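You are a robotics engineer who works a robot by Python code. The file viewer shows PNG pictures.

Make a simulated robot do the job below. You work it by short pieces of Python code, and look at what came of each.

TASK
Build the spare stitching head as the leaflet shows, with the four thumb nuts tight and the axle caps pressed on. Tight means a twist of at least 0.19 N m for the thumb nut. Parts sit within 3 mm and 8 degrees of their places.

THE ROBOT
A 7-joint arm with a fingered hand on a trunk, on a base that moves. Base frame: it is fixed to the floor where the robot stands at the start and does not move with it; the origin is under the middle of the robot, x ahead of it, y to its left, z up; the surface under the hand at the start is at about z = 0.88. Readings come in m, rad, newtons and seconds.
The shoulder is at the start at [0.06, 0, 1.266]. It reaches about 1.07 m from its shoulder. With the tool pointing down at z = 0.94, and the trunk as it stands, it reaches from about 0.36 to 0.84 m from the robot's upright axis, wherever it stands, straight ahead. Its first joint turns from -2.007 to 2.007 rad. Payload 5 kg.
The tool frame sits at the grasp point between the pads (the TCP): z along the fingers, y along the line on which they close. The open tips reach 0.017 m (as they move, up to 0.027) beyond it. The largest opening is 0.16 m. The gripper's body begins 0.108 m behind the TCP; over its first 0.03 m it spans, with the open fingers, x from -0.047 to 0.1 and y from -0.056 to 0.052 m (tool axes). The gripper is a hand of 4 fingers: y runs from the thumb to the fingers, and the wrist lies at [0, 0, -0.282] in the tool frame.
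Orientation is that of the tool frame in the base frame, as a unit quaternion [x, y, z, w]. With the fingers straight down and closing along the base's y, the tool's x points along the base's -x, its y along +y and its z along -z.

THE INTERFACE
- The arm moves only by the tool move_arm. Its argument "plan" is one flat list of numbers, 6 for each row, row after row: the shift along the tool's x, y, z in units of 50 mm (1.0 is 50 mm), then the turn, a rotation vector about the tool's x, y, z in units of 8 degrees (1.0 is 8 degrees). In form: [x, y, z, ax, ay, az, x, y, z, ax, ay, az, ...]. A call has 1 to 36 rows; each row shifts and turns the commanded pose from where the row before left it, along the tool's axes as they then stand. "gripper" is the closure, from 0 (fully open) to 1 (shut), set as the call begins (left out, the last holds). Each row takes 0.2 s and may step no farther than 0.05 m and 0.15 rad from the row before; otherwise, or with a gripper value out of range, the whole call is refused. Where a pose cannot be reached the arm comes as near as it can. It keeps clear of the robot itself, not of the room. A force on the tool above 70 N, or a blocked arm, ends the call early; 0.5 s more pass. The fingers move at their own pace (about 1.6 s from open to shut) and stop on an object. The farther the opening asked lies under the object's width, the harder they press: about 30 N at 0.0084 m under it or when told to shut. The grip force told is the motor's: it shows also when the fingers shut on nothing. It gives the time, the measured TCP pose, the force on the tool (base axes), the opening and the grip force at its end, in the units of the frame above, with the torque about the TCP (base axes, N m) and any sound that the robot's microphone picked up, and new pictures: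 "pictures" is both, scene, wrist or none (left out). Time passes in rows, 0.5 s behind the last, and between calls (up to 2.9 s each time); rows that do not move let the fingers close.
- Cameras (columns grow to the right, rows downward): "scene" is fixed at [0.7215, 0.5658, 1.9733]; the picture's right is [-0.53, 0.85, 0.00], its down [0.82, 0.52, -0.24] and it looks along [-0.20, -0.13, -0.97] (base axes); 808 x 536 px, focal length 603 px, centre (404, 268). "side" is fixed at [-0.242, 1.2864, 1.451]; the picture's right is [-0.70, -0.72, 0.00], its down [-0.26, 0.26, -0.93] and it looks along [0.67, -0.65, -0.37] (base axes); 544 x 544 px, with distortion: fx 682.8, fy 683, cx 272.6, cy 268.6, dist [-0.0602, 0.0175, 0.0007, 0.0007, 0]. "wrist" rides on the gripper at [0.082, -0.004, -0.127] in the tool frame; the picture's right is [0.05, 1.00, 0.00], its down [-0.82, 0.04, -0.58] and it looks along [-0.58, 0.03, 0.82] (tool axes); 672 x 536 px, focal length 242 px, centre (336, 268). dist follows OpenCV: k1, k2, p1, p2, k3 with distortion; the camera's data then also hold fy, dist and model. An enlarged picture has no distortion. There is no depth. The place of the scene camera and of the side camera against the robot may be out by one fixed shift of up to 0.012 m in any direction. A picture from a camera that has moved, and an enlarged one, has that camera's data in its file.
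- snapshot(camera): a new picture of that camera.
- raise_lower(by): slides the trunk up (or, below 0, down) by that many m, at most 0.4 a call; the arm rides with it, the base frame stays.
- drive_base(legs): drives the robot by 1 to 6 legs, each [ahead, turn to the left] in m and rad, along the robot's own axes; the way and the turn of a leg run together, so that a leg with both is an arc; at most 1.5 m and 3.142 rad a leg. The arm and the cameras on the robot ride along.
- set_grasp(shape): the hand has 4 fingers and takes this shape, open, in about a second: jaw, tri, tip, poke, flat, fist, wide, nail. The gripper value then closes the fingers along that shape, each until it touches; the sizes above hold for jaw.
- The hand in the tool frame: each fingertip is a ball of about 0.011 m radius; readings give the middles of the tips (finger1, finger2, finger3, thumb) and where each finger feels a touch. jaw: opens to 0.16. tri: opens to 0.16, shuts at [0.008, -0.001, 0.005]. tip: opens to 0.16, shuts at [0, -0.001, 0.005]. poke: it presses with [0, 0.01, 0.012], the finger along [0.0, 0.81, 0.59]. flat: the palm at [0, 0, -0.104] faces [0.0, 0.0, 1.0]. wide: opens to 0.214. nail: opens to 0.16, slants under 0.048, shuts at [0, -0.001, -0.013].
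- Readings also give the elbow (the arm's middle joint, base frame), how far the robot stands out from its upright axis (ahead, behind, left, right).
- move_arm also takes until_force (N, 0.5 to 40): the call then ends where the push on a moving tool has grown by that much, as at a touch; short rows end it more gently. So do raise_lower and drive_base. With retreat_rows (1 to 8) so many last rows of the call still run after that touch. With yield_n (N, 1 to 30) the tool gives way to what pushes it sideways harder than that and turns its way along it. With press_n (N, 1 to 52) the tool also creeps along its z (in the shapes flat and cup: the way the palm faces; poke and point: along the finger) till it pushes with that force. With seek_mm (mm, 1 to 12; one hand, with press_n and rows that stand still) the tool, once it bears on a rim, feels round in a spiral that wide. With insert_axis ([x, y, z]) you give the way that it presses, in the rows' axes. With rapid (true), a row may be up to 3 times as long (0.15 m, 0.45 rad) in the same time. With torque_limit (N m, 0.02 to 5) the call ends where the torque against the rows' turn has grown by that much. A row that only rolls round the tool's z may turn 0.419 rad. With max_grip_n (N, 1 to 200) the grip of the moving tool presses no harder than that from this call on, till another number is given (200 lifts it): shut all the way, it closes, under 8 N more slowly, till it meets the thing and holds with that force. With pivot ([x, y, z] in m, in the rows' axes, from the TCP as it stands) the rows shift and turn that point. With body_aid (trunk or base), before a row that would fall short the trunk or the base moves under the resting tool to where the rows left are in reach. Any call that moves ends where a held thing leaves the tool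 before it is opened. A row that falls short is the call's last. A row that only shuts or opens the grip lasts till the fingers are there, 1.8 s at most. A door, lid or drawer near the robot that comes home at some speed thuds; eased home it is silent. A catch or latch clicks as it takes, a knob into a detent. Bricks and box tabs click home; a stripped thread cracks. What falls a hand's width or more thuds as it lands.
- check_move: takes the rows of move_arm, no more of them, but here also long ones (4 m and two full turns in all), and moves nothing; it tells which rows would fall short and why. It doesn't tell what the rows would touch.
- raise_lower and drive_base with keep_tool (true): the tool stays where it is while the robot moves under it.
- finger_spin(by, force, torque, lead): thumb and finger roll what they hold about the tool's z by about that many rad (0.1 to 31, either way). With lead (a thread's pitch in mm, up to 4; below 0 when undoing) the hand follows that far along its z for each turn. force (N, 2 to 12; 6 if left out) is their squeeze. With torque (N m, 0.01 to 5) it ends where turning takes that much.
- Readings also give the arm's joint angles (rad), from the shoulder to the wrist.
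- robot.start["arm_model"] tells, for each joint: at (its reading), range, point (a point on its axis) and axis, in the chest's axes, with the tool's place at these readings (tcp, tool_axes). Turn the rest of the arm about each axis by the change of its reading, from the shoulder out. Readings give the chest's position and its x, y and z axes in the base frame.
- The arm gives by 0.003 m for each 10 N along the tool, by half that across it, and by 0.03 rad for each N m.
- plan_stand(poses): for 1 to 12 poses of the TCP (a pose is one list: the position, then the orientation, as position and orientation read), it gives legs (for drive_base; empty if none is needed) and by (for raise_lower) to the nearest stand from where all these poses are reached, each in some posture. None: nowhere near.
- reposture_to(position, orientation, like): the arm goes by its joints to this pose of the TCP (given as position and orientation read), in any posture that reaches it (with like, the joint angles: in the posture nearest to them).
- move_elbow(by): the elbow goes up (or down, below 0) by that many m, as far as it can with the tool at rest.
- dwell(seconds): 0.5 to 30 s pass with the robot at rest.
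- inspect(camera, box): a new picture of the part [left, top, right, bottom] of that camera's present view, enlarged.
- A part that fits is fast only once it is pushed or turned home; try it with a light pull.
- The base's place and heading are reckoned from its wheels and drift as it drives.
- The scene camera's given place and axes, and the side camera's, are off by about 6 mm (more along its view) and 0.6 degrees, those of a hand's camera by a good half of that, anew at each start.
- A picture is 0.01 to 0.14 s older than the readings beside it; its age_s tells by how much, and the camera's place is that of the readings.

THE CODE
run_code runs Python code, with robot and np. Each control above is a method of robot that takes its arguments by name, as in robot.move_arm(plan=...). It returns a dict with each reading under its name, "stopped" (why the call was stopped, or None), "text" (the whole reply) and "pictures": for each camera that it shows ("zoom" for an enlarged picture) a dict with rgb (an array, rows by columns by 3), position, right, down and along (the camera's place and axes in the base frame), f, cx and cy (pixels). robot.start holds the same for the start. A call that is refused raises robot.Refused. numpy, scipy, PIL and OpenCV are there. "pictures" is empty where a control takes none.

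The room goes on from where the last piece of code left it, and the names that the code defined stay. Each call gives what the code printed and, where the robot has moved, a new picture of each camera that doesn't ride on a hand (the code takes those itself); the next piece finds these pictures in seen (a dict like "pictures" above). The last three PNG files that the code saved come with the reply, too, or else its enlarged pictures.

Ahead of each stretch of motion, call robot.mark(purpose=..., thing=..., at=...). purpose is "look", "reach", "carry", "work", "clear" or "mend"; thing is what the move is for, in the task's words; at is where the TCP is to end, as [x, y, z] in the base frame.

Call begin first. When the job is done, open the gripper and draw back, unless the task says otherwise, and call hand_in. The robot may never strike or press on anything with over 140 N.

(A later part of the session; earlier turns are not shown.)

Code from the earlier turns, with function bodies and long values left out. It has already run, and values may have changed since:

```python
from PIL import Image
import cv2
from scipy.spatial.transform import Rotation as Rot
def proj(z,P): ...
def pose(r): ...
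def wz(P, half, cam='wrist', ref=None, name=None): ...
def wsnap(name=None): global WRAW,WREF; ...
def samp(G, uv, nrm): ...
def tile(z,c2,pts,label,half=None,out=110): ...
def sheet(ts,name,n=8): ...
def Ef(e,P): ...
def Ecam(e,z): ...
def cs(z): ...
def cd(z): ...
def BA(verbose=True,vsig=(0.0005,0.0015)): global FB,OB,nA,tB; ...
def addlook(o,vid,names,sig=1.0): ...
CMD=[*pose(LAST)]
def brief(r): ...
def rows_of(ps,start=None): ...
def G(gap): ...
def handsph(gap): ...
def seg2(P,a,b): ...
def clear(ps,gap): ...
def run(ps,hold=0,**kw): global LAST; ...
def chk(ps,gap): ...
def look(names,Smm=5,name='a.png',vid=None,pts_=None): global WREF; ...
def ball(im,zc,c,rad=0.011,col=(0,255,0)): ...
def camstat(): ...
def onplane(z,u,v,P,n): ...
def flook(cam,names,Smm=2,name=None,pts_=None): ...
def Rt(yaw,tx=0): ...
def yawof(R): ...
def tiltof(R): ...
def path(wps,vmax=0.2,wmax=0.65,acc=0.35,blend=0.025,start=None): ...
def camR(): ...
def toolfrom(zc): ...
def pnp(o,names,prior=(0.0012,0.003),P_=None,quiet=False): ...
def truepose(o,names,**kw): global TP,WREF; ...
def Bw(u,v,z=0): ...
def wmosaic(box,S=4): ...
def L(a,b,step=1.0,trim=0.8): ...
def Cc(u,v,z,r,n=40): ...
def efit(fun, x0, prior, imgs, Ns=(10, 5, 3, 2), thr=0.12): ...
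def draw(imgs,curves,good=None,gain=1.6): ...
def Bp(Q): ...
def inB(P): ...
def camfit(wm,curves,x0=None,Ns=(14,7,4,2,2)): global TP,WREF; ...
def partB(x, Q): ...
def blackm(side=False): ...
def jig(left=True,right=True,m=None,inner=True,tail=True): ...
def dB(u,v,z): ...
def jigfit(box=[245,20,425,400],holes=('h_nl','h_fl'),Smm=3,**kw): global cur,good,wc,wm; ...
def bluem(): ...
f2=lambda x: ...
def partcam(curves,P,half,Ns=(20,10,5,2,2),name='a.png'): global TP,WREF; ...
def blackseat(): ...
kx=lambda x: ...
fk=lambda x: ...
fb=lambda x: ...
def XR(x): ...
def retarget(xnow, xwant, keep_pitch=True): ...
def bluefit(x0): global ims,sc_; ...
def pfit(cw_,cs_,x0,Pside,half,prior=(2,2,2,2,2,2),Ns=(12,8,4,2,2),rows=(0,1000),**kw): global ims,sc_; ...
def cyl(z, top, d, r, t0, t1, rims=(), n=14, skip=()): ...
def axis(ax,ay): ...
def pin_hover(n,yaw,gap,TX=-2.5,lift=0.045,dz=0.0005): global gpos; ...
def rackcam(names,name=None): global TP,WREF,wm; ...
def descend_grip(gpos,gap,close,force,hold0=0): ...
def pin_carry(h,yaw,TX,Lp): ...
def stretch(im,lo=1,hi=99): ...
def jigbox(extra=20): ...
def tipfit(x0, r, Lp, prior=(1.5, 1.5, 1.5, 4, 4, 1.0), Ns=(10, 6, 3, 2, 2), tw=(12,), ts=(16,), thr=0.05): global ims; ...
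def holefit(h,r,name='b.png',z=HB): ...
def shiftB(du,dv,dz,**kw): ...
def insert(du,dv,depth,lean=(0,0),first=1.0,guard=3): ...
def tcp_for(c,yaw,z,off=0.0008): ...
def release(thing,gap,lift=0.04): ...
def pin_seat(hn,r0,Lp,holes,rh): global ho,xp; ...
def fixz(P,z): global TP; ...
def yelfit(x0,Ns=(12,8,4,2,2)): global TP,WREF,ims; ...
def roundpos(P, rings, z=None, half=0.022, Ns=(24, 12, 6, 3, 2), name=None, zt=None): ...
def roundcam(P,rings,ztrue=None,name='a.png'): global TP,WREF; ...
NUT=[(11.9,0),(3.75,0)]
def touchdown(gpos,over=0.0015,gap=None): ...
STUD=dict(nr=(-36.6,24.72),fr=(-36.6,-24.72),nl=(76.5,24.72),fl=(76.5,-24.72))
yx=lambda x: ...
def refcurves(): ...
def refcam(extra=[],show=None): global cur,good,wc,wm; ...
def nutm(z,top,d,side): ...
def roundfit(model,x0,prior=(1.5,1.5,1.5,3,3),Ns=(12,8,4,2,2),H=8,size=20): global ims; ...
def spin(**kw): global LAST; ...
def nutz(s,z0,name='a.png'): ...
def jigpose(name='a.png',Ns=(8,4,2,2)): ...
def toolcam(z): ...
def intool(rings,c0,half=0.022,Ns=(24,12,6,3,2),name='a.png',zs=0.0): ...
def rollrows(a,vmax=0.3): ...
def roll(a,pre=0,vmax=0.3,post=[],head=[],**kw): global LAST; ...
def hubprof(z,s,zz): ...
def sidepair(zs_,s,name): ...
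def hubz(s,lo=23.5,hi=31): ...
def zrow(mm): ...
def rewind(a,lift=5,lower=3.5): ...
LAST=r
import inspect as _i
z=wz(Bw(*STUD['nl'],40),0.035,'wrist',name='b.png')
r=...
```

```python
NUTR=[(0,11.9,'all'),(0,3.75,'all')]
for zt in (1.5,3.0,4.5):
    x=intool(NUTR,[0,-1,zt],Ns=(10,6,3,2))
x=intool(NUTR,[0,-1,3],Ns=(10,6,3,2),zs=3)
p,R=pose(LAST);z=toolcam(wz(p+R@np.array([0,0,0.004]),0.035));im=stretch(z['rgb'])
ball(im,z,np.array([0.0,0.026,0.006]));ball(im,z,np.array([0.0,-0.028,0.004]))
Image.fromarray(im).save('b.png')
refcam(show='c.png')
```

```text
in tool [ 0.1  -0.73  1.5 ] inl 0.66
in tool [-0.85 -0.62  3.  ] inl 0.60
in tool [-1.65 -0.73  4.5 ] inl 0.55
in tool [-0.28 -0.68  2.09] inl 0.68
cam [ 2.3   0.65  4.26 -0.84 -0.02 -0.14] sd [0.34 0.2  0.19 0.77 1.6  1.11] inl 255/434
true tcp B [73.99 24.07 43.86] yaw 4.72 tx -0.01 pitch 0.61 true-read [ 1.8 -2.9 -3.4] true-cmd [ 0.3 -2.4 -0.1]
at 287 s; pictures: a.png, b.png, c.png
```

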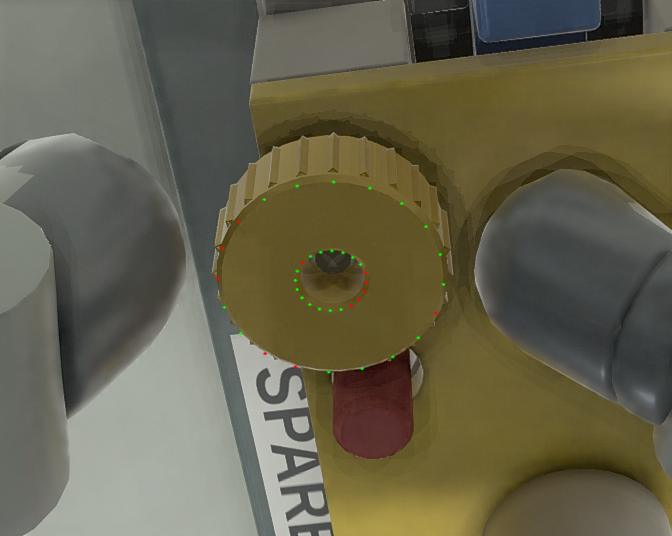

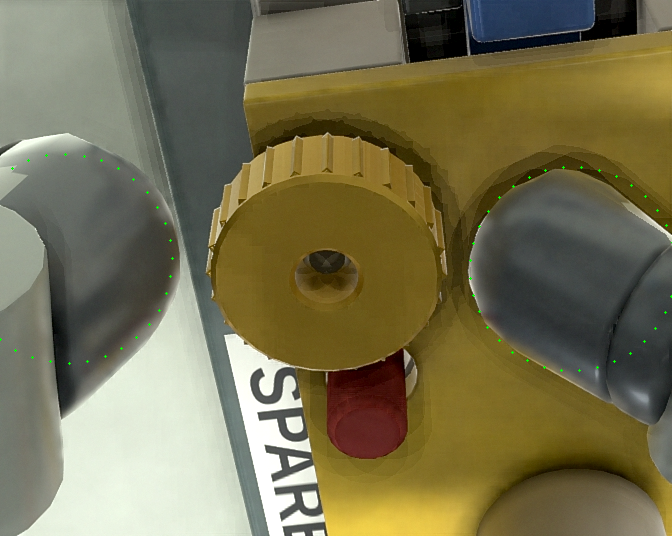

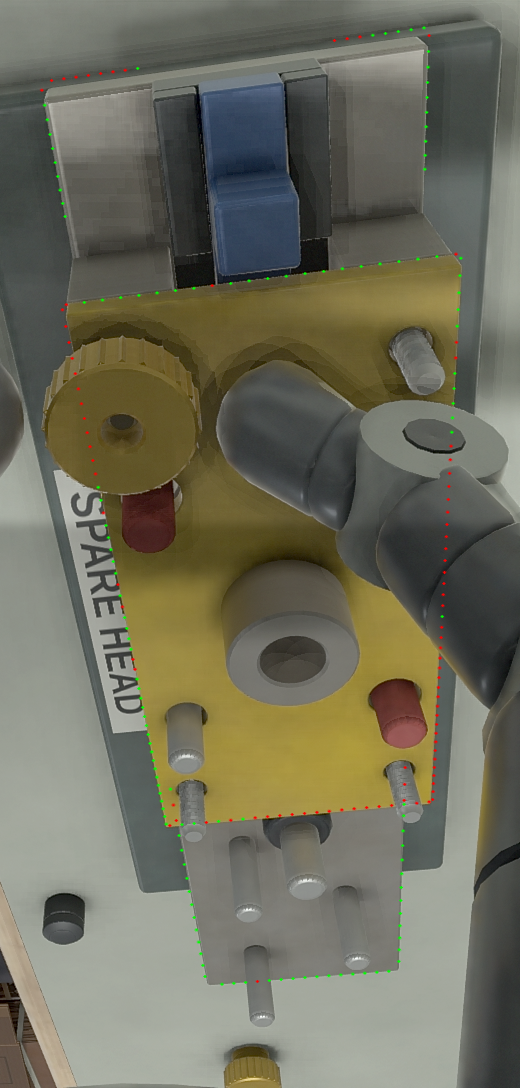

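```python
def rub_pts(D,rho,A,cyc,na=6,ns=3):
    # offsets (mm, tool x,y) of the pinch's middle from the nut's axis; finger strokes toward -x, thumb toward +x
    A=np.radians(A);fa=lambda a:(rho*np.sin(a),rho*np.cos(a)-D/2);ta=lambda a:(rho*np.sin(a),D/2-rho*np.cos(a))
    def sw(p,q,s): return [(p[0]+s*1.2*np.sin(np.pi*t),p[1]+(q[1]-p[1])*t) for t in np.linspace(0,1,ns+1)[1:]]
    P=[fa(0)]
    for k in range(cyc):
        P+=[fa(a) for a in np.linspace(0,-A,na//2+1)[1:]]+sw(fa(-A),ta(-A),-1)
        P+=[ta(a) for a in np.linspace(-A,A,na+1)[1:]]+sw(ta(A),fa(A),1)
        P+=[fa(a) for a in np.linspace(A,0,na//2+1)[1:]]
    return np.array(P+[(0,0)])
CMD[0]=pose(LAST)[0].copy();CMD[1]=Rt(4.7,0)
c0=CMD[0]+CMD[1]@np.array([-0.0003,-0.0007+0.0009,0])+[0,0,0.002]
R1_=Rt(15.5,0)
pts=rub_pts(50,22,38,2,na=4,ns=3)
ps=[((CMD[0]+c0)/2,Rt(10,0)),(c0,R1_)]+[(c0+R1_@np.array([x,y,0])/1000,R1_) for x,y in pts]
print(len(ps))
robot.mark(purpose='work',thing='thumb nut',at=[float(x) for x in c0])
r=run(ps,gripper=G(0.026),until_force=18)
wsnap('w.png')
z=hubz('nl');Image.fromarray(stretch(z['rgb'])).save('a.png')
x=intool(NUTR,[0,-1,5],Ns=(10,6,3,2),zs=3,name='b.png')
```

```text
32
t 294.9 pos [0.4702 0.5033 0.9808] yaw 15.53 tilt [-1.  8.] F [0.0, 0.2, -0.5] T [-0.04, 0.03, -0.04] gap 0.0264 grip 0.1 | read-cmd mm [-0.1  1.3 -1. ] 
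  tips [-0.0001, 0.0231, 0.0058] [0.0003, -0.0248, 0.0032] q [-0.785, 0.38, -0.199, 2.389, 0.108, 0.442, 0.15] chest z 1.2687 ["joints allow a turn about the tool's z of: [4.363, -4.189]"]
hub edges [(24.1, 0.35), (26.2, 0.55), (27.8, 0.22), (30.9, 0.67)]
in tool [ 0.46 -0.36  4.56] inl 0.79
at 295 s; pictures: scene, side, w.png, a.png, b.png
```

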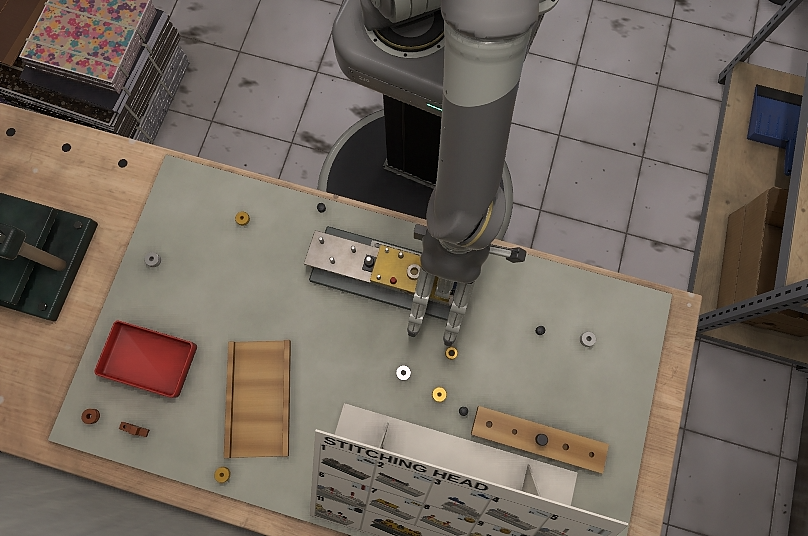

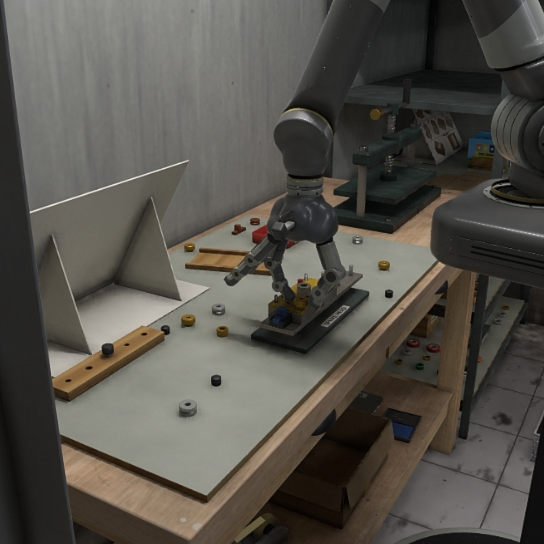

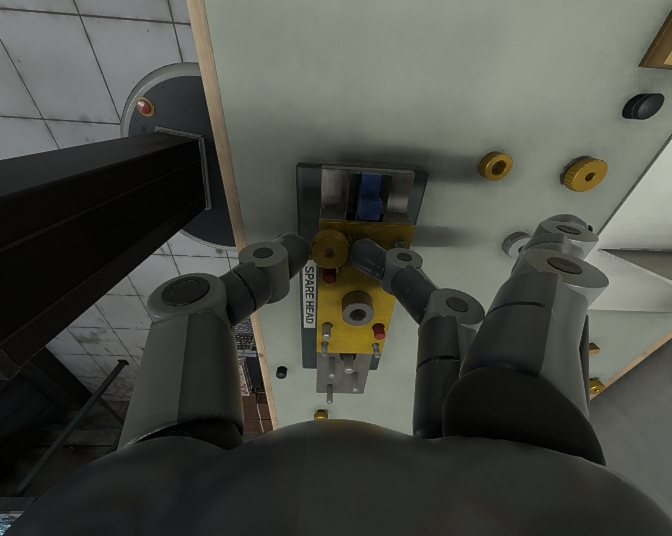

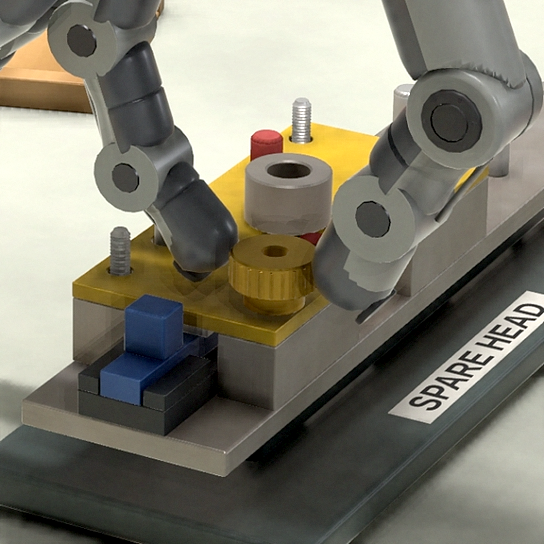

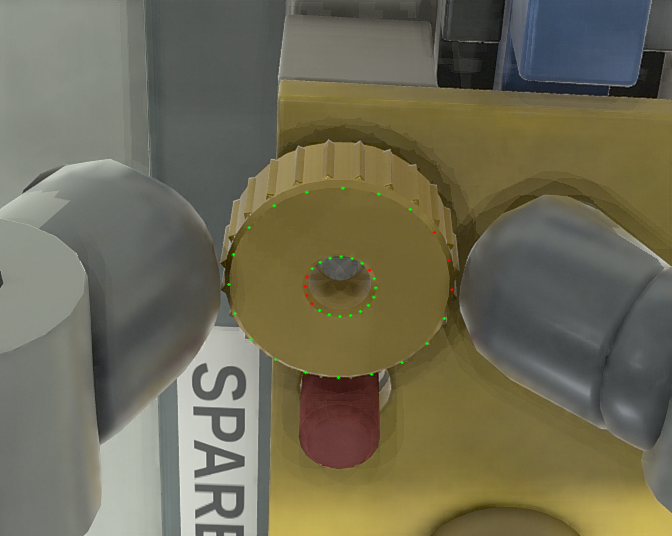

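```python
def nutoff(zt):
    import io,contextlib
    with contextlib.redirect_stdout(io.StringIO()):
        return intool(NUTR,[0,-0.5,zt],Ns=(14,8,4,2),zs=2,name=None)
def line(r,tag):
    print('%s t %.1f yaw %.1f F %s T %s gap %.4f grip %.1f q %s %s'%(tag,r['clock'],yawof(pose(r)[1]),r['ft_force'],r['ft_torque'],r['finger_gap'],r['gripper_force'],np.round(r['joint angles'],2),r['stopped'] or ''))
def wrap(a): return (a+180)%360-180
def turn_to(y,grip,force=10,vmax=0.33,shift=None,tag='',**kw):
    # one grip row, then a roll about the tool's z to the yaw y; shift (mm, tool axes) goes with the last, small row
    global LAST
    a=np.radians(wrap(yawof(pose(LAST)[1])-y));rows=rollrows(a,vmax)
    if shift is not None:
        k=np.radians(8)*rows[-1]
        if abs(k)>0.14: rows[-7]+=rows[-1]-np.sign(k);rows[-1]=float(np.sign(k))
        s=Rot.from_euler('z',-(a-np.radians(8)*rows[-1])).apply(shift);rows[-6:-3]=[float(x/50) for x in s]
    r=robot.move_arm(plan=[0.0]*6+rows,gripper=G(grip),max_grip_n=force,**kw);LAST=r;line(r,tag)
    CMD[0]=pose(r)[0];CMD[1]=Rt(yawof(pose(r)[1]),0)
    return r
robot.mark(purpose='work',thing='thumb nut',at=[float(x) for x in pose(LAST)[0]])
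YH,YL=35.5,-15.5
r=turn_to(YL,0.018,torque_limit=0.13,tag='turn')
print(r['fingertips'])
x=nutoff(4.5);print('   nut',x.round(2))
if not r['stopped']:
  r=turn_to(YH,0.028,shift=[0,0,1.0],tag='back');x=nutoff(3.5);print('   nut',x.round(2))
  for k in range(2):
    if r['stopped']: break
    r=turn_to(YL,0.018,torque_limit=0.13,tag='turn');x=nutoff(3.5);print('   nut',x.round(2))
    if r['stopped']: break
    r=turn_to(YH,0.028,tag='back');x=nutoff(3.5);print('   nut',x.round(2))
wsnap('w.png')
z=hubz('nl');Image.fromarray(stretch(z['rgb'])).save('a.png')
z=wz(Bw(*STUD['nl'],40),0.04,'wrist',name='b.png')
```

```text
turn t 296.8 yaw -15.4 F [0.0, -0.1, -0.2] T [0.01, 0.01, 0.03] gap 0.0218 grip 9.9 q [-0.92  0.39 -0.33  2.39  0.23  0.46  0.57] 
[[0.0296, 0.1031, 0.0018], [-0.0009, 0.0203, 0.0064], [-0.0301, 0.0967, 0.0029], [0.0006, -0.0221, 0.0031]]
   nut [ 0.19 -0.45  4.79]
back t 298.9 yaw 35.3 F [-0.3, 0.2, -0.8] T [-0.04, 0.0, -0.02] gap 0.0289 grip 0.1 q [-0.7   0.38 -0.1   2.39  0.    0.44 -0.09] 
   nut [-0.02 -0.99  4.56]
turn t 301.0 yaw -15.5 F [-0.2, 0.1, 0.5] T [0.0, 0.0, 0.07] gap 0.0226 grip 9.8 q [-0.9   0.4  -0.32  2.39  0.22  0.46  0.59] 
   nut [-0.04 -0.37  4.14]
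back t 303.1 yaw 35.6 F [-0.5, -0.1, -0.2] T [0.02, 0.01, 0.02] gap 0.0279 grip 0.1 q [-0.68  0.38 -0.08  2.39 -0.    0.43 -0.09] 
   nut [ 0.01 -0.74  4.16]
turn t 305.2 yaw -15.7 F [-0.4, -1.3, 0.0] T [0.05, 0.02, 0.01] gap 0.0229 grip 10.2 q [-0.89  0.39 -0.3   2.39  0.21  0.45  0.6 ] 
   nut [-0.03 -0.63  4.11]
back t 307.3 yaw 35.8 F [0.2, -0.1, -0.3] T [0.02, 0.01, 0.04] gap 0.0282 grip 0.1 q [-0.67  0.38 -0.07  2.39 -0.02  0.43 -0.07] 
   nut [ 0.03 -0.25  3.96]
hub edges [(24.3, 0.32), (25.9, 0.51), (27.7, 0.22), (29.0, 0.2), (30.5, 0.61)]
at 307 s; pictures: scene, side, w.png, a.png, b.png
```

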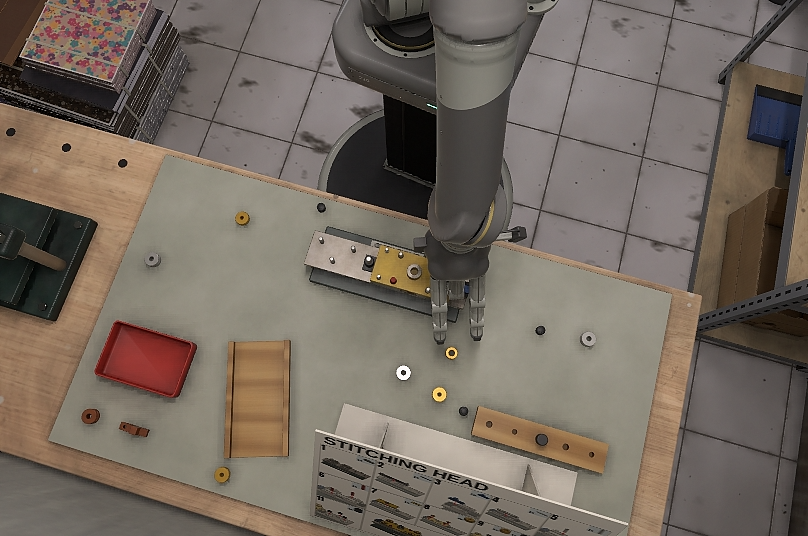

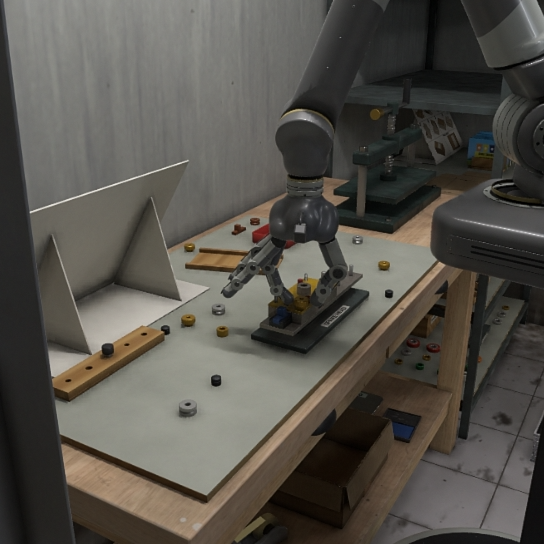

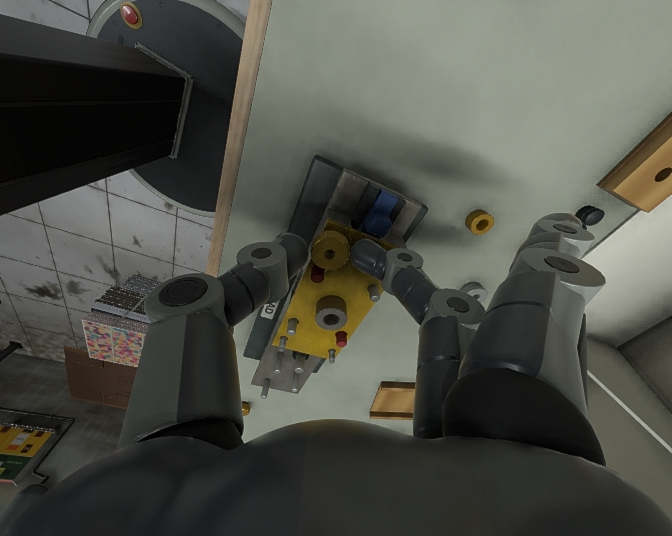

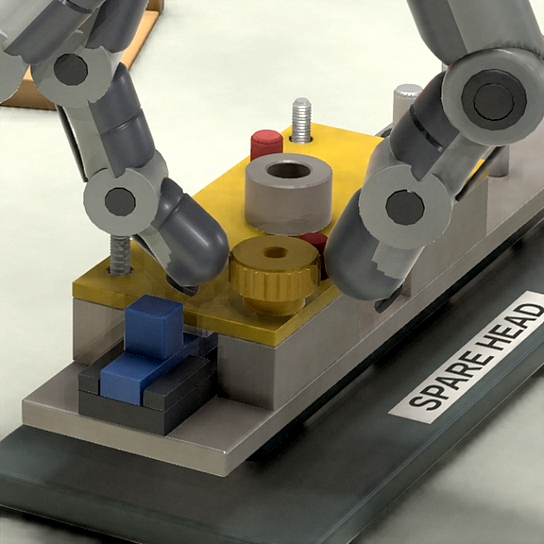

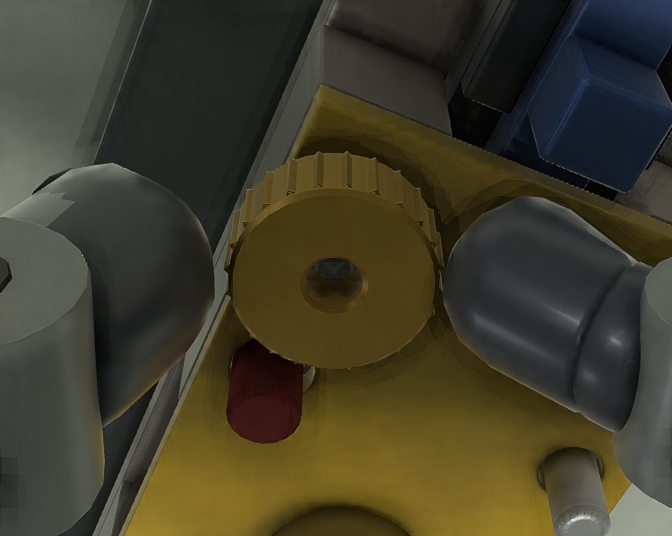

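```python
def strokes(n,YH,YL,zt,op=0.028,force=10,tl=0.13,last_back=True,zkeep=None):
    tot=0
    for k in range(n):
        y0=yawof(pose(LAST)[1])
        r=turn_to(YL,0.018,force=force,torque_limit=tl,tag='turn');tot+=wrap(y0-yawof(pose(r)[1]))
        if r['stopped'] or r['ft_torque'][2]>0.11: print('stop; total',tot,r['fingertips']);return False
        if k==n-1 and not last_back: break
        r=turn_to(YH,op,force=force,tag='back')
        if r['stopped']: return False
        if k%3==2:
            x=nutoff(zt);print('   nut',x.round(2))
            if np.hypot(x[0],x[1]+0.4)>1.8: print('off centre');return False
    print('total',tot);return True
YH,YL=38,-16
robot.mark(purpose='work',thing='thumb nut',at=[float(x) for x in pose(LAST)[0]])
ok=strokes(9,YH,YL,4.5)
wsnap('w.png')
z=hubz('nl');Image.fromarray(stretch(z['rgb'])).save('a.png')
z=wz(Bw(*STUD['nl'],40),0.04,'wrist',name='b.png')
```

```text
turn t 309.4 yaw -16.3 F [0.2, 0.5, 0.1] T [-0.02, -0.01, 0.02] gap 0.0220 grip 10.0 q [-0.91  0.4  -0.32  2.39  0.22  0.45  0.6 ] 
back t 311.5 yaw 38.3 F [1.4, 0.0, -0.4] T [0.0, -0.02, 0.02] gap 0.0287 grip 0.0 q [-0.68  0.38 -0.08  2.39 -0.02  0.43 -0.11] 
turn t 313.6 yaw -16.4 F [0.2, -1.3, 0.5] T [-0.07, 0.02, 0.02] gap 0.0227 grip 9.4 q [-0.88  0.39 -0.3   2.39  0.22  0.45  0.61] 
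back t 315.7 yaw 38.3 F [-0.3, 0.2, 0.0] T [-0.02, 0.0, 0.0] gap 0.0281 grip 0.0 q [-0.65  0.38 -0.06  2.39 -0.03  0.42 -0.11] 
turn t 317.7 yaw -16.3 F [0.3, -0.8, 0.0] T [-0.01, -0.04, 0.02] gap 0.0222 grip 10.3 q [-0.9   0.39 -0.32  2.39  0.22  0.46  0.59] 
back t 319.7 yaw 38.3 F [0.3, -0.1, -0.4] T [0.0, 0.0, 0.01] gap 0.0278 grip 0.1 q [-0.67  0.37 -0.08  2.4  -0.02  0.42 -0.12] 
   nut [ 0.04 -0.08  4.79]
turn t 321.7 yaw -16.4 F [1.0, -0.8, 0.0] T [-0.03, 0.01, 0.01] gap 0.0231 grip 9.9 q [-0.9   0.39 -0.31  2.39  0.2   0.45  0.62] 
back t 323.7 yaw 38.6 F [-0.6, 0.0, 0.2] T [0.01, -0.02, -0.03] gap 0.0290 grip 0.1 q [-0.66  0.37 -0.06  2.4  -0.04  0.42 -0.1 ] 
turn t 325.7 yaw -16.7 F [-0.4, -0.6, -0.2] T [-0.01, 0.03, 0.04] gap 0.0216 grip 9.9 q [-0.9   0.39 -0.32  2.39  0.24  0.45  0.59] 
back t 327.7 yaw 38.4 F [0.7, -0.3, -0.1] T [-0.03, 0.03, -0.02] gap 0.0293 grip 0.0 q [-0.67  0.38 -0.07  2.39 -0.01  0.43 -0.13] 
turn t 329.7 yaw -16.3 F [-0.7, -1.1, 0.4] T [-0.03, -0.01, 0.06] gap 0.0218 grip 9.9 q [-0.89  0.39 -0.31  2.39  0.22  0.45  0.61] 
back t 331.8 yaw 38.2 F [0.0, -0.2, -1.4] T [0.0, 0.0, 0.02] gap 0.0295 grip 0.0 q [-0.66  0.38 -0.06  2.39 -0.03  0.43 -0.11] 
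   nut [-0.14 -0.62  5.11]
turn t 333.9 yaw -16.1 F [-0.5, 0.6, -0.3] T [0.01, 0.04, 0.01] gap 0.0224 grip 10.5 q [-0.91  0.4  -0.32  2.39  0.23  0.45  0.59] 
back t 336.0 yaw 37.9 F [-0.2, -0.1, 0.8] T [0.02, 0.03, -0.01] gap 0.0292 grip 0.0 q [-0.68  0.38 -0.08  2.39 -0.02  0.43 -0.12] 
turn t 338.1 yaw -16.1 F [-2.5, 1.6, 0.4] T [0.03, 0.05, 0.03] gap 0.0226 grip 10.3 q [-0.89  0.39 -0.31  2.39  0.21  0.46  0.61] 
back t 340.2 yaw 38.6 F [0.4, 0.4, -0.6] T [-0.04, -0.02, 0.0] gap 0.0276 grip 0.0 q [-0.66  0.37 -0.06  2.39 -0.03  0.43 -0.11] 
turn t 342.5 yaw -16.4 F [1.6, 1.9, 3.1] T [0.03, 0.05, 0.15] gap 0.0230 grip 9.9 q [-0.9   0.39 -0.32  2.39  0.22  0.45  0.6 ] 
stop; total 489.2928867695513 [[0.0307, 0.1002, 0.0028], [-0.0002, 0.0194, 0.0064], [-0.0297, 0.0991, 0.0036], [-0.0006, -0.0217, 0.0033]]
hub edges [(24.4, 0.41), (25.0, 0.46), (29.1, 0.69)]
at 343 s; pictures: scene, side, w.png, a.png, b.png
```

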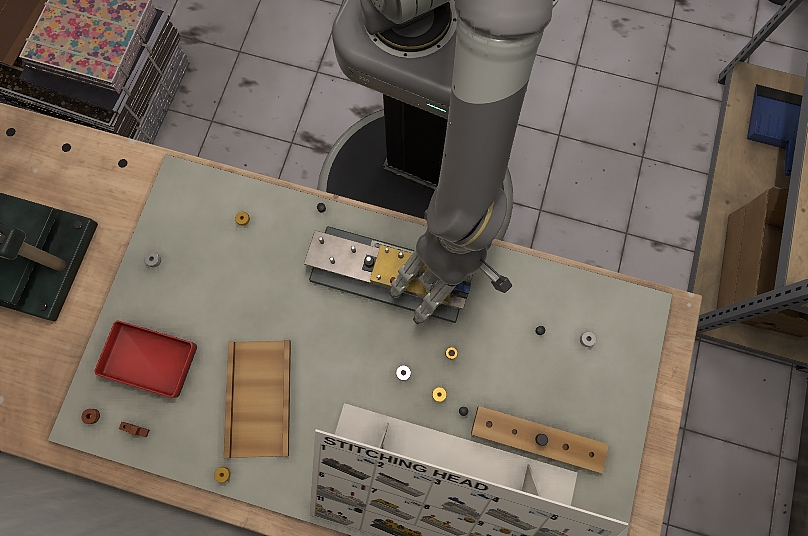

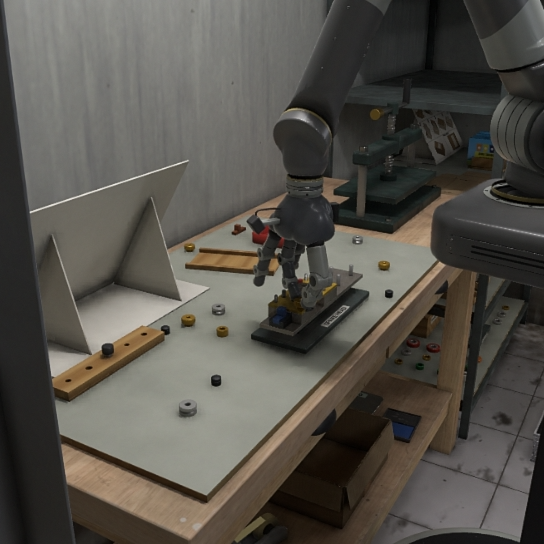

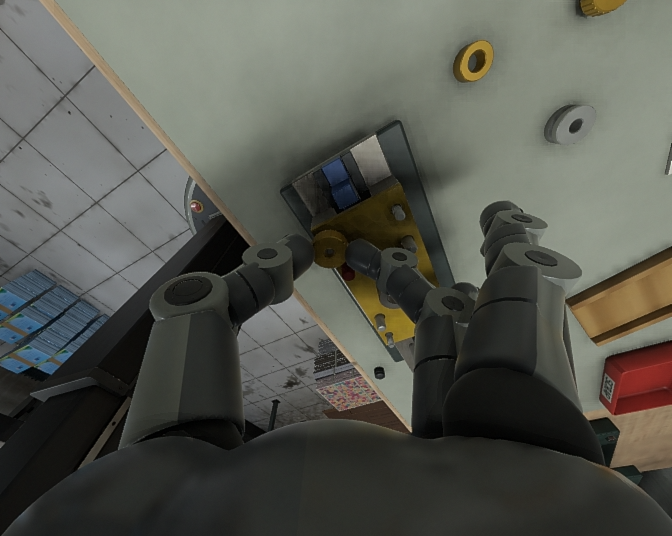

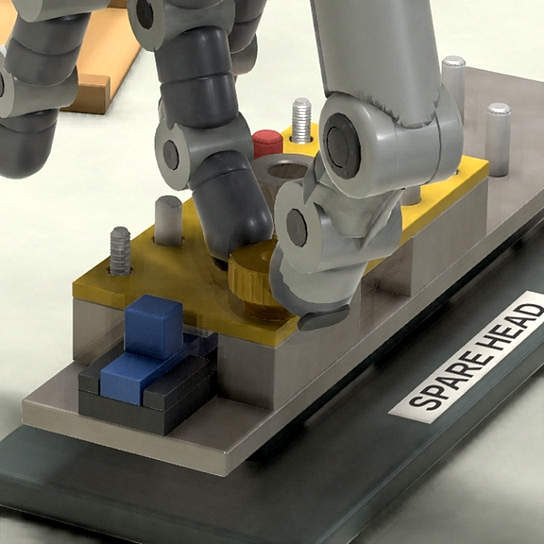

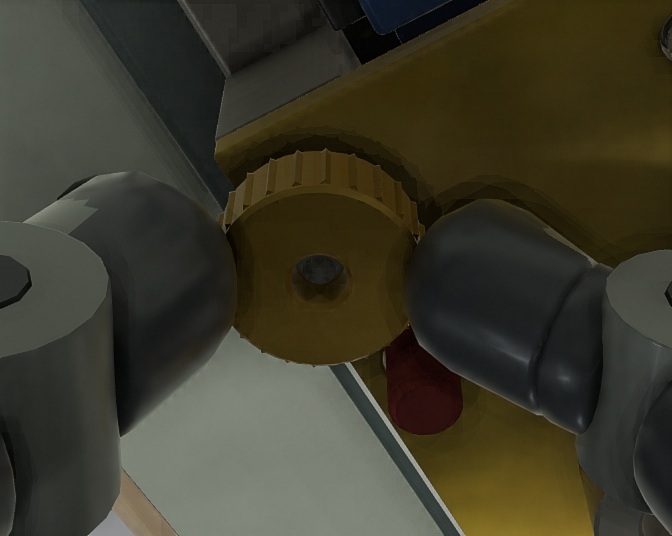

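```python
def tighten(deg,force=20,tl=0.25,step=0.035):
    global LAST
    n=min(34,int(np.radians(deg)/step));y0=yawof(pose(LAST)[1])
    r=robot.move_arm(plan=[0.0]*6+[x for k in range(n) for x in[0,0,0,0,0,float(step/np.radians(8))]],gripper=G(0.014),max_grip_n=force,torque_limit=tl);LAST=r;line(r,'tighten')
    CMD[0]=pose(r)[0];CMD[1]=Rt(yawof(pose(r)[1]),0);print('turned %.1f'%wrap(y0-yawof(pose(r)[1])));print(r['text'].split('\n')[-4:])
    return r
x=nutoff(5.5);print(x)
robot.mark(purpose='work',thing='thumb nut',at=[float(x) for x in pose(LAST)[0]])
r=turn_to(26,0.029,shift=[0,0,1.0],tag='back')
x=nutoff(4.5);print(x)
if not r['stopped']:
    r=tighten(42)
    print(r['text'])
wsnap('w.png')
z=hubz('nl');Image.fromarray(stretch(z['rgb'])).save('a.png')
z=wz(Bw(*STUD['nl'],40),0.04,'wrist',name='b.png')
```

```text
[-0.5705 -0.4985  6.0413]
back t 345.5 yaw 26.1 F [-0.2, -0.4, -0.4] T [0.0, 0.01, -0.02] gap 0.0296 grip 0.1 q [-0.72  0.38 -0.13  2.39  0.03  0.43  0.04] 
[ 0.0361 -0.0079  4.7828]
tighten t 352.7 yaw -14.1 F [-0.8, 0.3, 6.7] T [0.02, 0.05, 0.13] gap 0.0209 grip 19.9 q [-0.89  0.39 -0.3   2.39  0.2   0.46  0.58] 
turned 40.2
['robot x, y, heading: [0.1394, 0.2484, 0.14]', 'stands out: [0.482, 0.302, 0.345, 0.345]', 'chest position: [0.1438, 0.2499, 1.2701]', 'chest axes: [[0.9906, 0.137, 0.0003], [-0.137, 0.9906, -0.0002], [-0.0004, 0.0001, 1.0]]']
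clock: 352.7
position: [0.4696, 0.5039, 0.9824]
orientation: [0.789, 0.615, 0.001, -0.001]
ft_force: [-0.8, 0.3, 6.7]
ft_torque: [0.02, 0.05, 0.13]
finger_gap: 0.0209
gripper_force: 19.9
shape: tip
fingertips: [[0.0301, 0.1032, 0.002], [-0.0005, 0.0196, 0.0056], [-0.0302, 0.094, 0.0051], [0.0002, -0.0209, 0.003]]
touch: [-, [-0.0003, 0.0112, 0.0071], -, [-0.0002, -0.0119, 0.0075]]
joint angles: [-0.887, 0.393, -0.304, 2.386, 0.195, 0.457, 0.583]
elbow: [0.3106, 0.4081, 1.6133]
joints allow a turn about the tool's z of: [3.84, -4.712]
trunk travel left (down, up): [-0.878, 0.112]
robot x, y, heading: [0.1394, 0.2484, 0.14]
stands out: [0.482, 0.302, 0.345, 0.345]
chest position: [0.1438, 0.2499, 1.2701]
chest axes: [[0.9906, 0.137, 0.0003], [-0.137, 0.9906, -0.0002], [-0.0004, 0.0001, 1.0]]
hub edges [(24.4, 0.43), (26.2, 0.16), (29.1, 0.72)]
at 353 s; pictures: scene, side, w.png, a.png, b.png
```

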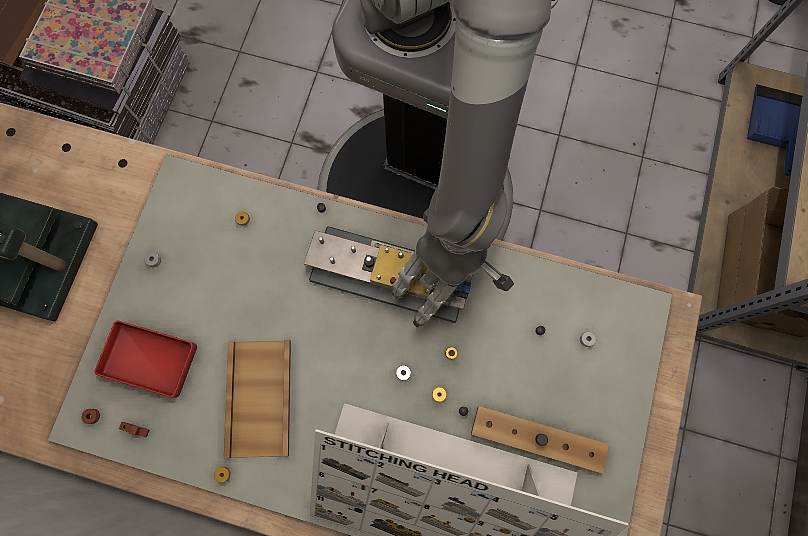

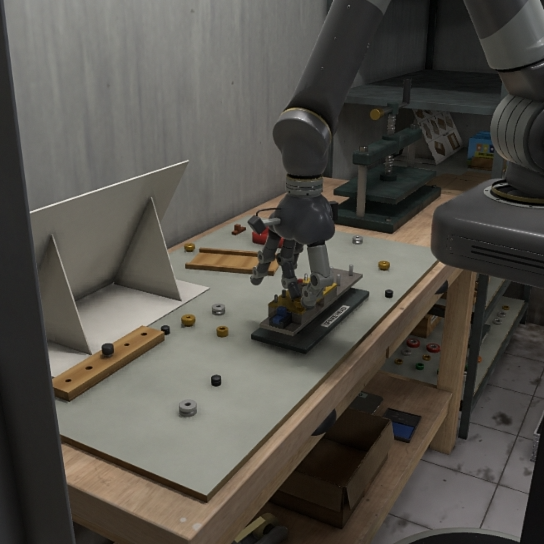

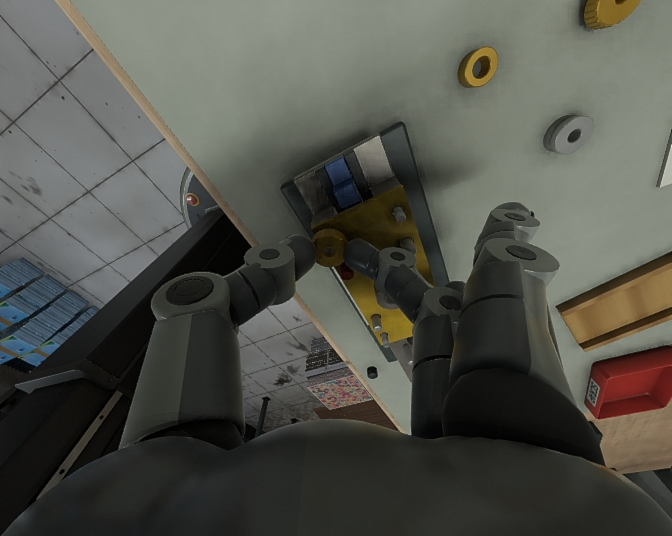

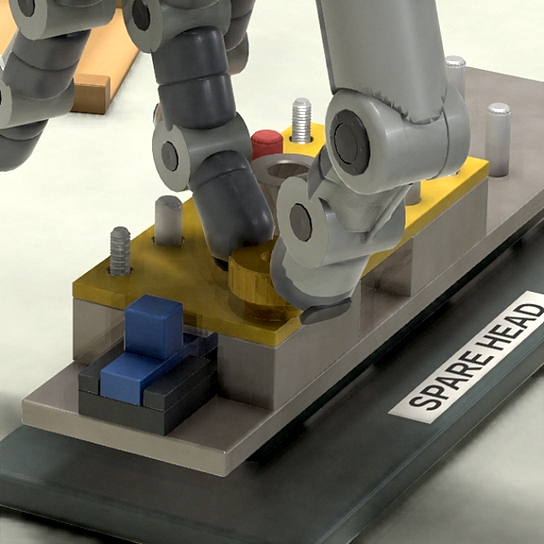

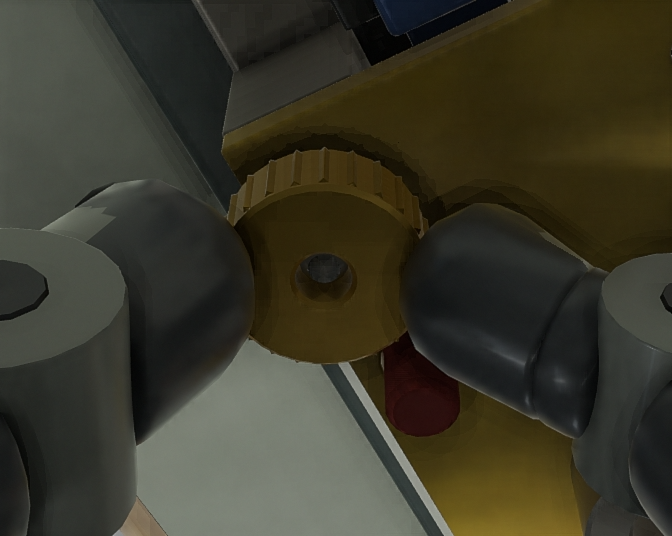

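```python
r=robot.snapshot(camera='wrist');print(r.keys());print(r['text'])
r=robot.inspect(camera='wrist',box=[280,200,390,290]);print(r.keys());print(r['text'])
print(nutoff(7))
```

```text
dict_keys(['stopped', 'text', 'taken', 'pictures'])
taken
dict_keys(['stopped', 'text', '5.96 times; it has an f, cx and cy of its own', 'pictures'])
5.96 times; it has an f, cx and cy of its own
[-0.2859 -0.5808  7.1795]
at 353 s; pictures: 868_zoom.png, 870_zoom.png
```

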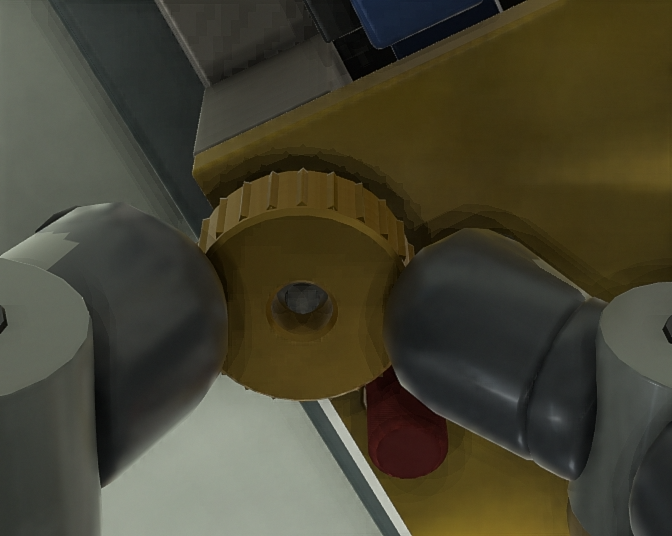

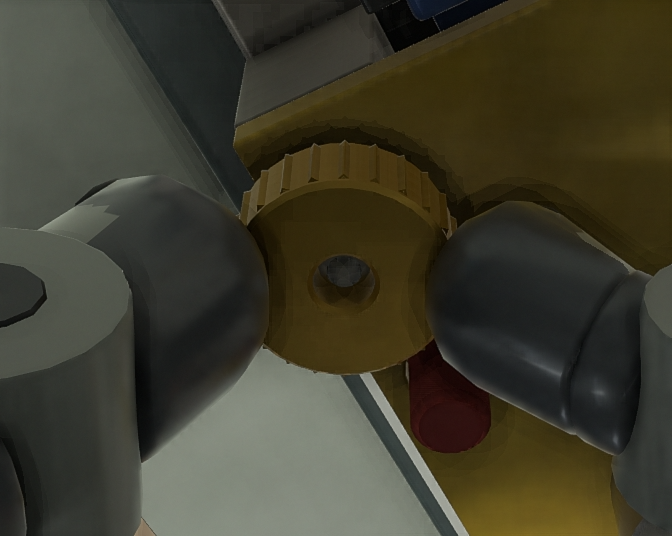

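```python
def ridge(x=None,zt=5):
    # phase (deg, mod 15, world, CCW+) of the knurl, seen by the hand camera
    if x is None: x=nutoff(zt)
    p,R=pose(LAST);z=toolcam(wz(p+R@(np.array(x)/1000),0.022));im=z['rgb'].astype(np.float32).mean(2)
    up=R.T@np.array([0,0,-1.]);e1=np.array([1.,0,0]);e1-=up*(e1@up);e1/=np.linalg.norm(e1);e2=np.cross(up,e1)
    a=np.radians(np.arange(-37.5,37.5,0.25));v=0
    for h in(3,4,5,6,7):
        P=(np.array(x)+up*h+12.2*(np.outer(np.cos(a),e1)+np.outer(np.sin(a),e2)))/1000;uv=proj(z,P)
        v=v+cv2.remap(im,(uv[None,:,0]-.5).astype(np.float32),(uv[None,:,1]-.5).astype(np.float32),cv2.INTER_LINEAR)[0]
    v=np.abs(np.gradient(v));v-=v.mean();c=(v*np.exp(1j*24*a)).sum();ph=np.degrees(np.angle(c))/24
    return round(float((yawof(R)-ph)%15),1),round(float(abs(c)/np.abs(v).sum()),2)
TS=1 if Rt(0,5)[2,1]>0 else -1;print('tilt sign for finger side up',TS)
print('ridge',ridge(zt=7))
def tighten(deg,force=25,tl=0.24,step=0.03):
    global LAST
    n=min(34,int(round(np.radians(deg)/step)));y0=yawof(pose(LAST)[1]);t=tiltof(CMD[1]);ax=CMD[1].T@np.array([0,0,-1.])*step/np.radians(8)
    r=robot.move_arm(plan=[0.0]*6+[float(x) for k in range(n) for x in[0,0,0,*ax]],gripper=G(0.012),max_grip_n=force,torque_limit=tl);LAST=r;line(r,'tighten')
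    CMD[0]=pose(r)[0];CMD[1]=Rt(yawof(pose(r)[1]),t);print('turned %.1f'%wrap(y0-yawof(pose(r)[1])),r.get('touch'),[l for l in r['text'].split('\n') if 'sound' in l or 'heard' in l])
    return r
robot.mark(purpose='work',thing='thumb nut',at=[float(x) for x in CMD[0]-[0,0,0.004]])
ps=path([(CMD[0]+[0,0,-0.0023],24,5*TS)],wmax=0.7,acc=0.8)
r=run([(CMD[0].copy(),CMD[1].copy())]+ps,gripper=G(0.030))
x=nutoff(2.5);print(x,'ridge',ridge(x))
wsnap('w.png')
z=hubz('nl');Image.fromarray(stretch(z['rgb'])).save('a.png')
z=wz(Bw(*STUD['nl'],40),0.04,'wrist',name='b.png')
```

```text
tilt sign for finger side up -1
ridge (3.7, 0.34)
t 355.7 pos [0.4714 0.5018 0.9788] yaw 24.03 tilt [86. 41.] F [0.8, -0.2, 0.4] T [-0.01, 0.0, -0.01] gap 0.0300 grip 0.0 | read-cmd mm [ 1.8 -2.1 -1.3] 
  tips [0.0, 0.0262, 0.0071] [0.0006, -0.0273, 0.0039] q [-0.771, 0.358, -0.152, 2.457, 0.033, 0.276, 0.182] chest z 1.2685 ["joints allow a turn about the tool's z of: [4.189, -4.189]"]
[ 2.1649 -1.5713  1.173 ] ridge (0.9, 0.48)
hub edges [(25.0, 0.55), (29.3, 0.86)]
at 356 s; pictures: scene, side, w.png, a.png, b.png
```

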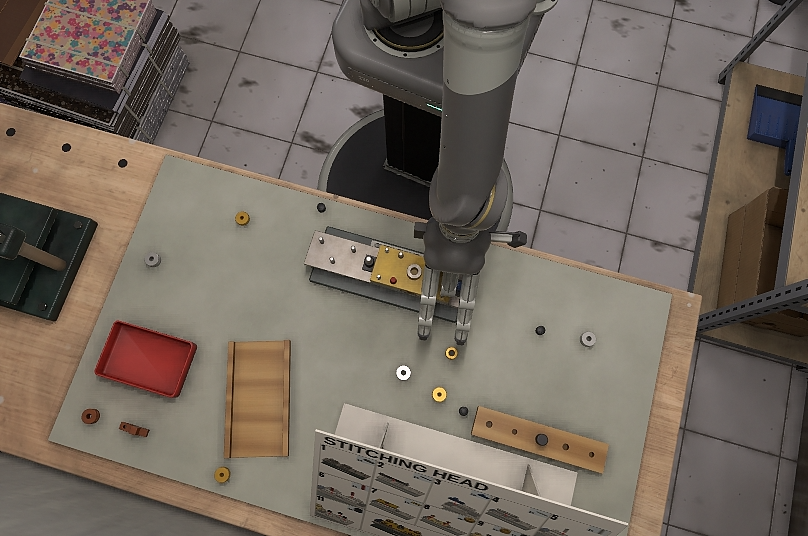

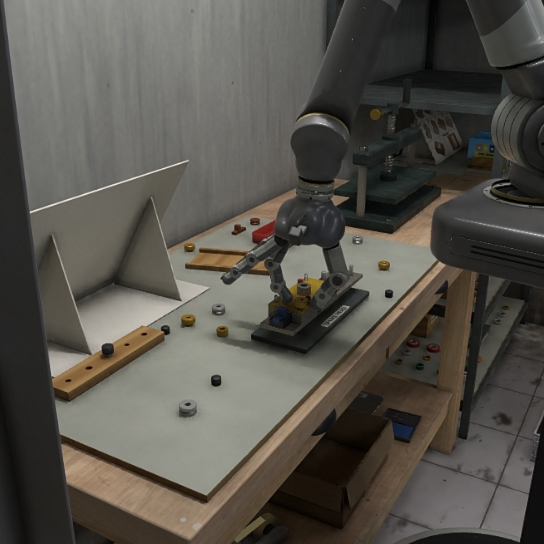

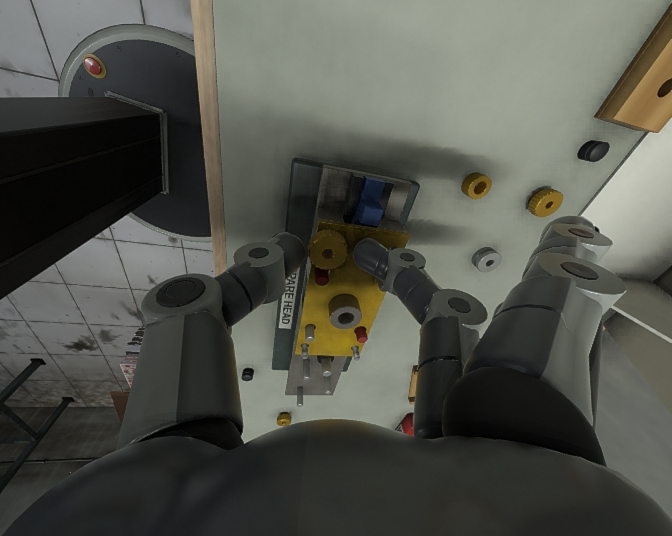

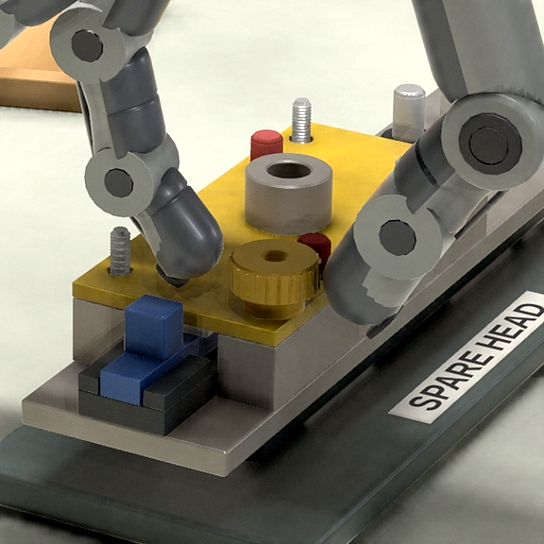

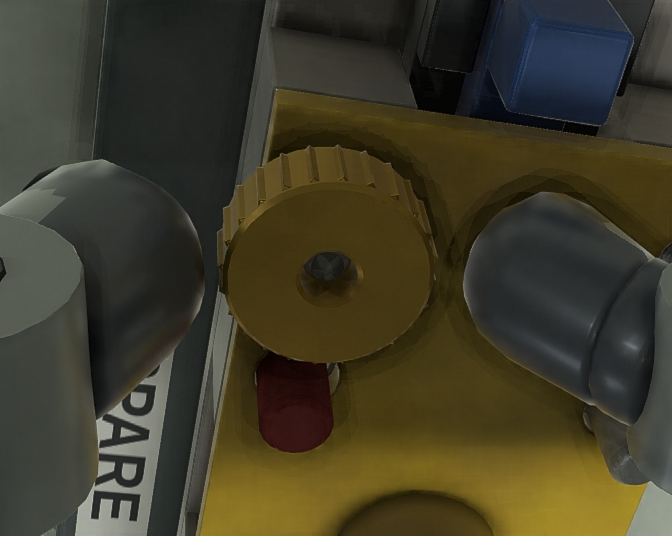

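```python
def tighten(deg,force=25,tl=0.24,step=0.03,shift=None):
    global LAST
    n=min(33,int(round(np.radians(deg)/step)));y0=yawof(pose(LAST)[1]);t=tiltof(CMD[1]);ax=CMD[1].T@np.array([0,0,-1.])*step/np.radians(8)
    head=[] if shift is None else [float(s/50) for s in shift]+[0,0,0]
    r=robot.move_arm(plan=head+[0.0]*6+[float(x) for k in range(n) for x in[0,0,0,*ax]],gripper=G(0.012),max_grip_n=force,torque_limit=tl);LAST=r;line(r,'tighten')
    CMD[0]=pose(r)[0];CMD[1]=Rt(yawof(pose(r)[1]),t);print('turned %.1f'%wrap(y0-yawof(pose(r)[1])),r.get('touch'),[l for l in r['text'].split('\n') if 'sound' in l or 'heard' in l])
    return r
robot.mark(purpose='work',thing='thumb nut',at=[float(x) for x in CMD[0]])
r=tighten(36,shift=[1.6,-0.6,0])
print(r['text'])
x=nutoff(2.5);print(x,'ridge',ridge(x))
wsnap('w.png')
z=hubz('nl');Image.fromarray(stretch(z['rgb'])).save('a.png')
z=wz(Bw(*STUD['nl'],40),0.04,'wrist',name='b.png')
```

```text
tighten t 359.1 yaw 12.5 F [1.9, 0.0, 0.5] T [-0.06, -0.02, 0.21] gap 0.0196 grip 24.9 q [-0.86  0.37 -0.22  2.45  0.08  0.29  0.35] stopped in row 10: the torque grew by the amount asked; the commanded pose is now the measured one
turned 11.5 [None, [0.0001, 0.0119, 0.0052], None, [0.0008, -0.0115, 0.0039]] []
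clock: 359.1
position: [0.4692, 0.5046, 0.9775]
orientation: [0.625, 0.779, 0.038, 0.025]
ft_force: [1.9, 0.0, 0.5]
ft_torque: [-0.06, -0.02, 0.21]
finger_gap: 0.0196
gripper_force: 24.9
shape: tip
fingertips: [[0.03, 0.0958, 0.0048], [0.0003, 0.0195, 0.0065], [-0.0306, 0.0951, 0.0038], [0.0001, -0.0223, 0.0028]]
touch: [-, [0.0001, 0.0119, 0.0052], -, [0.0008, -0.0115, 0.0039]]
joint angles: [-0.857, 0.37, -0.225, 2.45, 0.079, 0.291, 0.349]
elbow: [0.3067, 0.3998, 1.6169]
joints allow a turn about the tool's z of: [4.014, -4.363]
trunk travel left (down, up): [-0.878, 0.112]
robot x, y, heading: [0.1394, 0.2484, 0.14]
stands out: [0.468, 0.302, 0.345, 0.345]
chest position: [0.144, 0.2507, 1.2685]
chest axes: [[0.9906, 0.1369, -0.0001], [-0.1369, 0.9906, -0.0001], [0.0001, 0.0001, 1.0]]
stopped in row 10: the torque grew by the amount asked; the commanded pose is now the measured one
[-0.4178 -0.5059  0.9156] ridge (0.8, 0.42)
hub edges [(24.5, 0.45), (29.1, 0.83)]
at 359 s; pictures: scene, side, w.png, a.png, b.png
```

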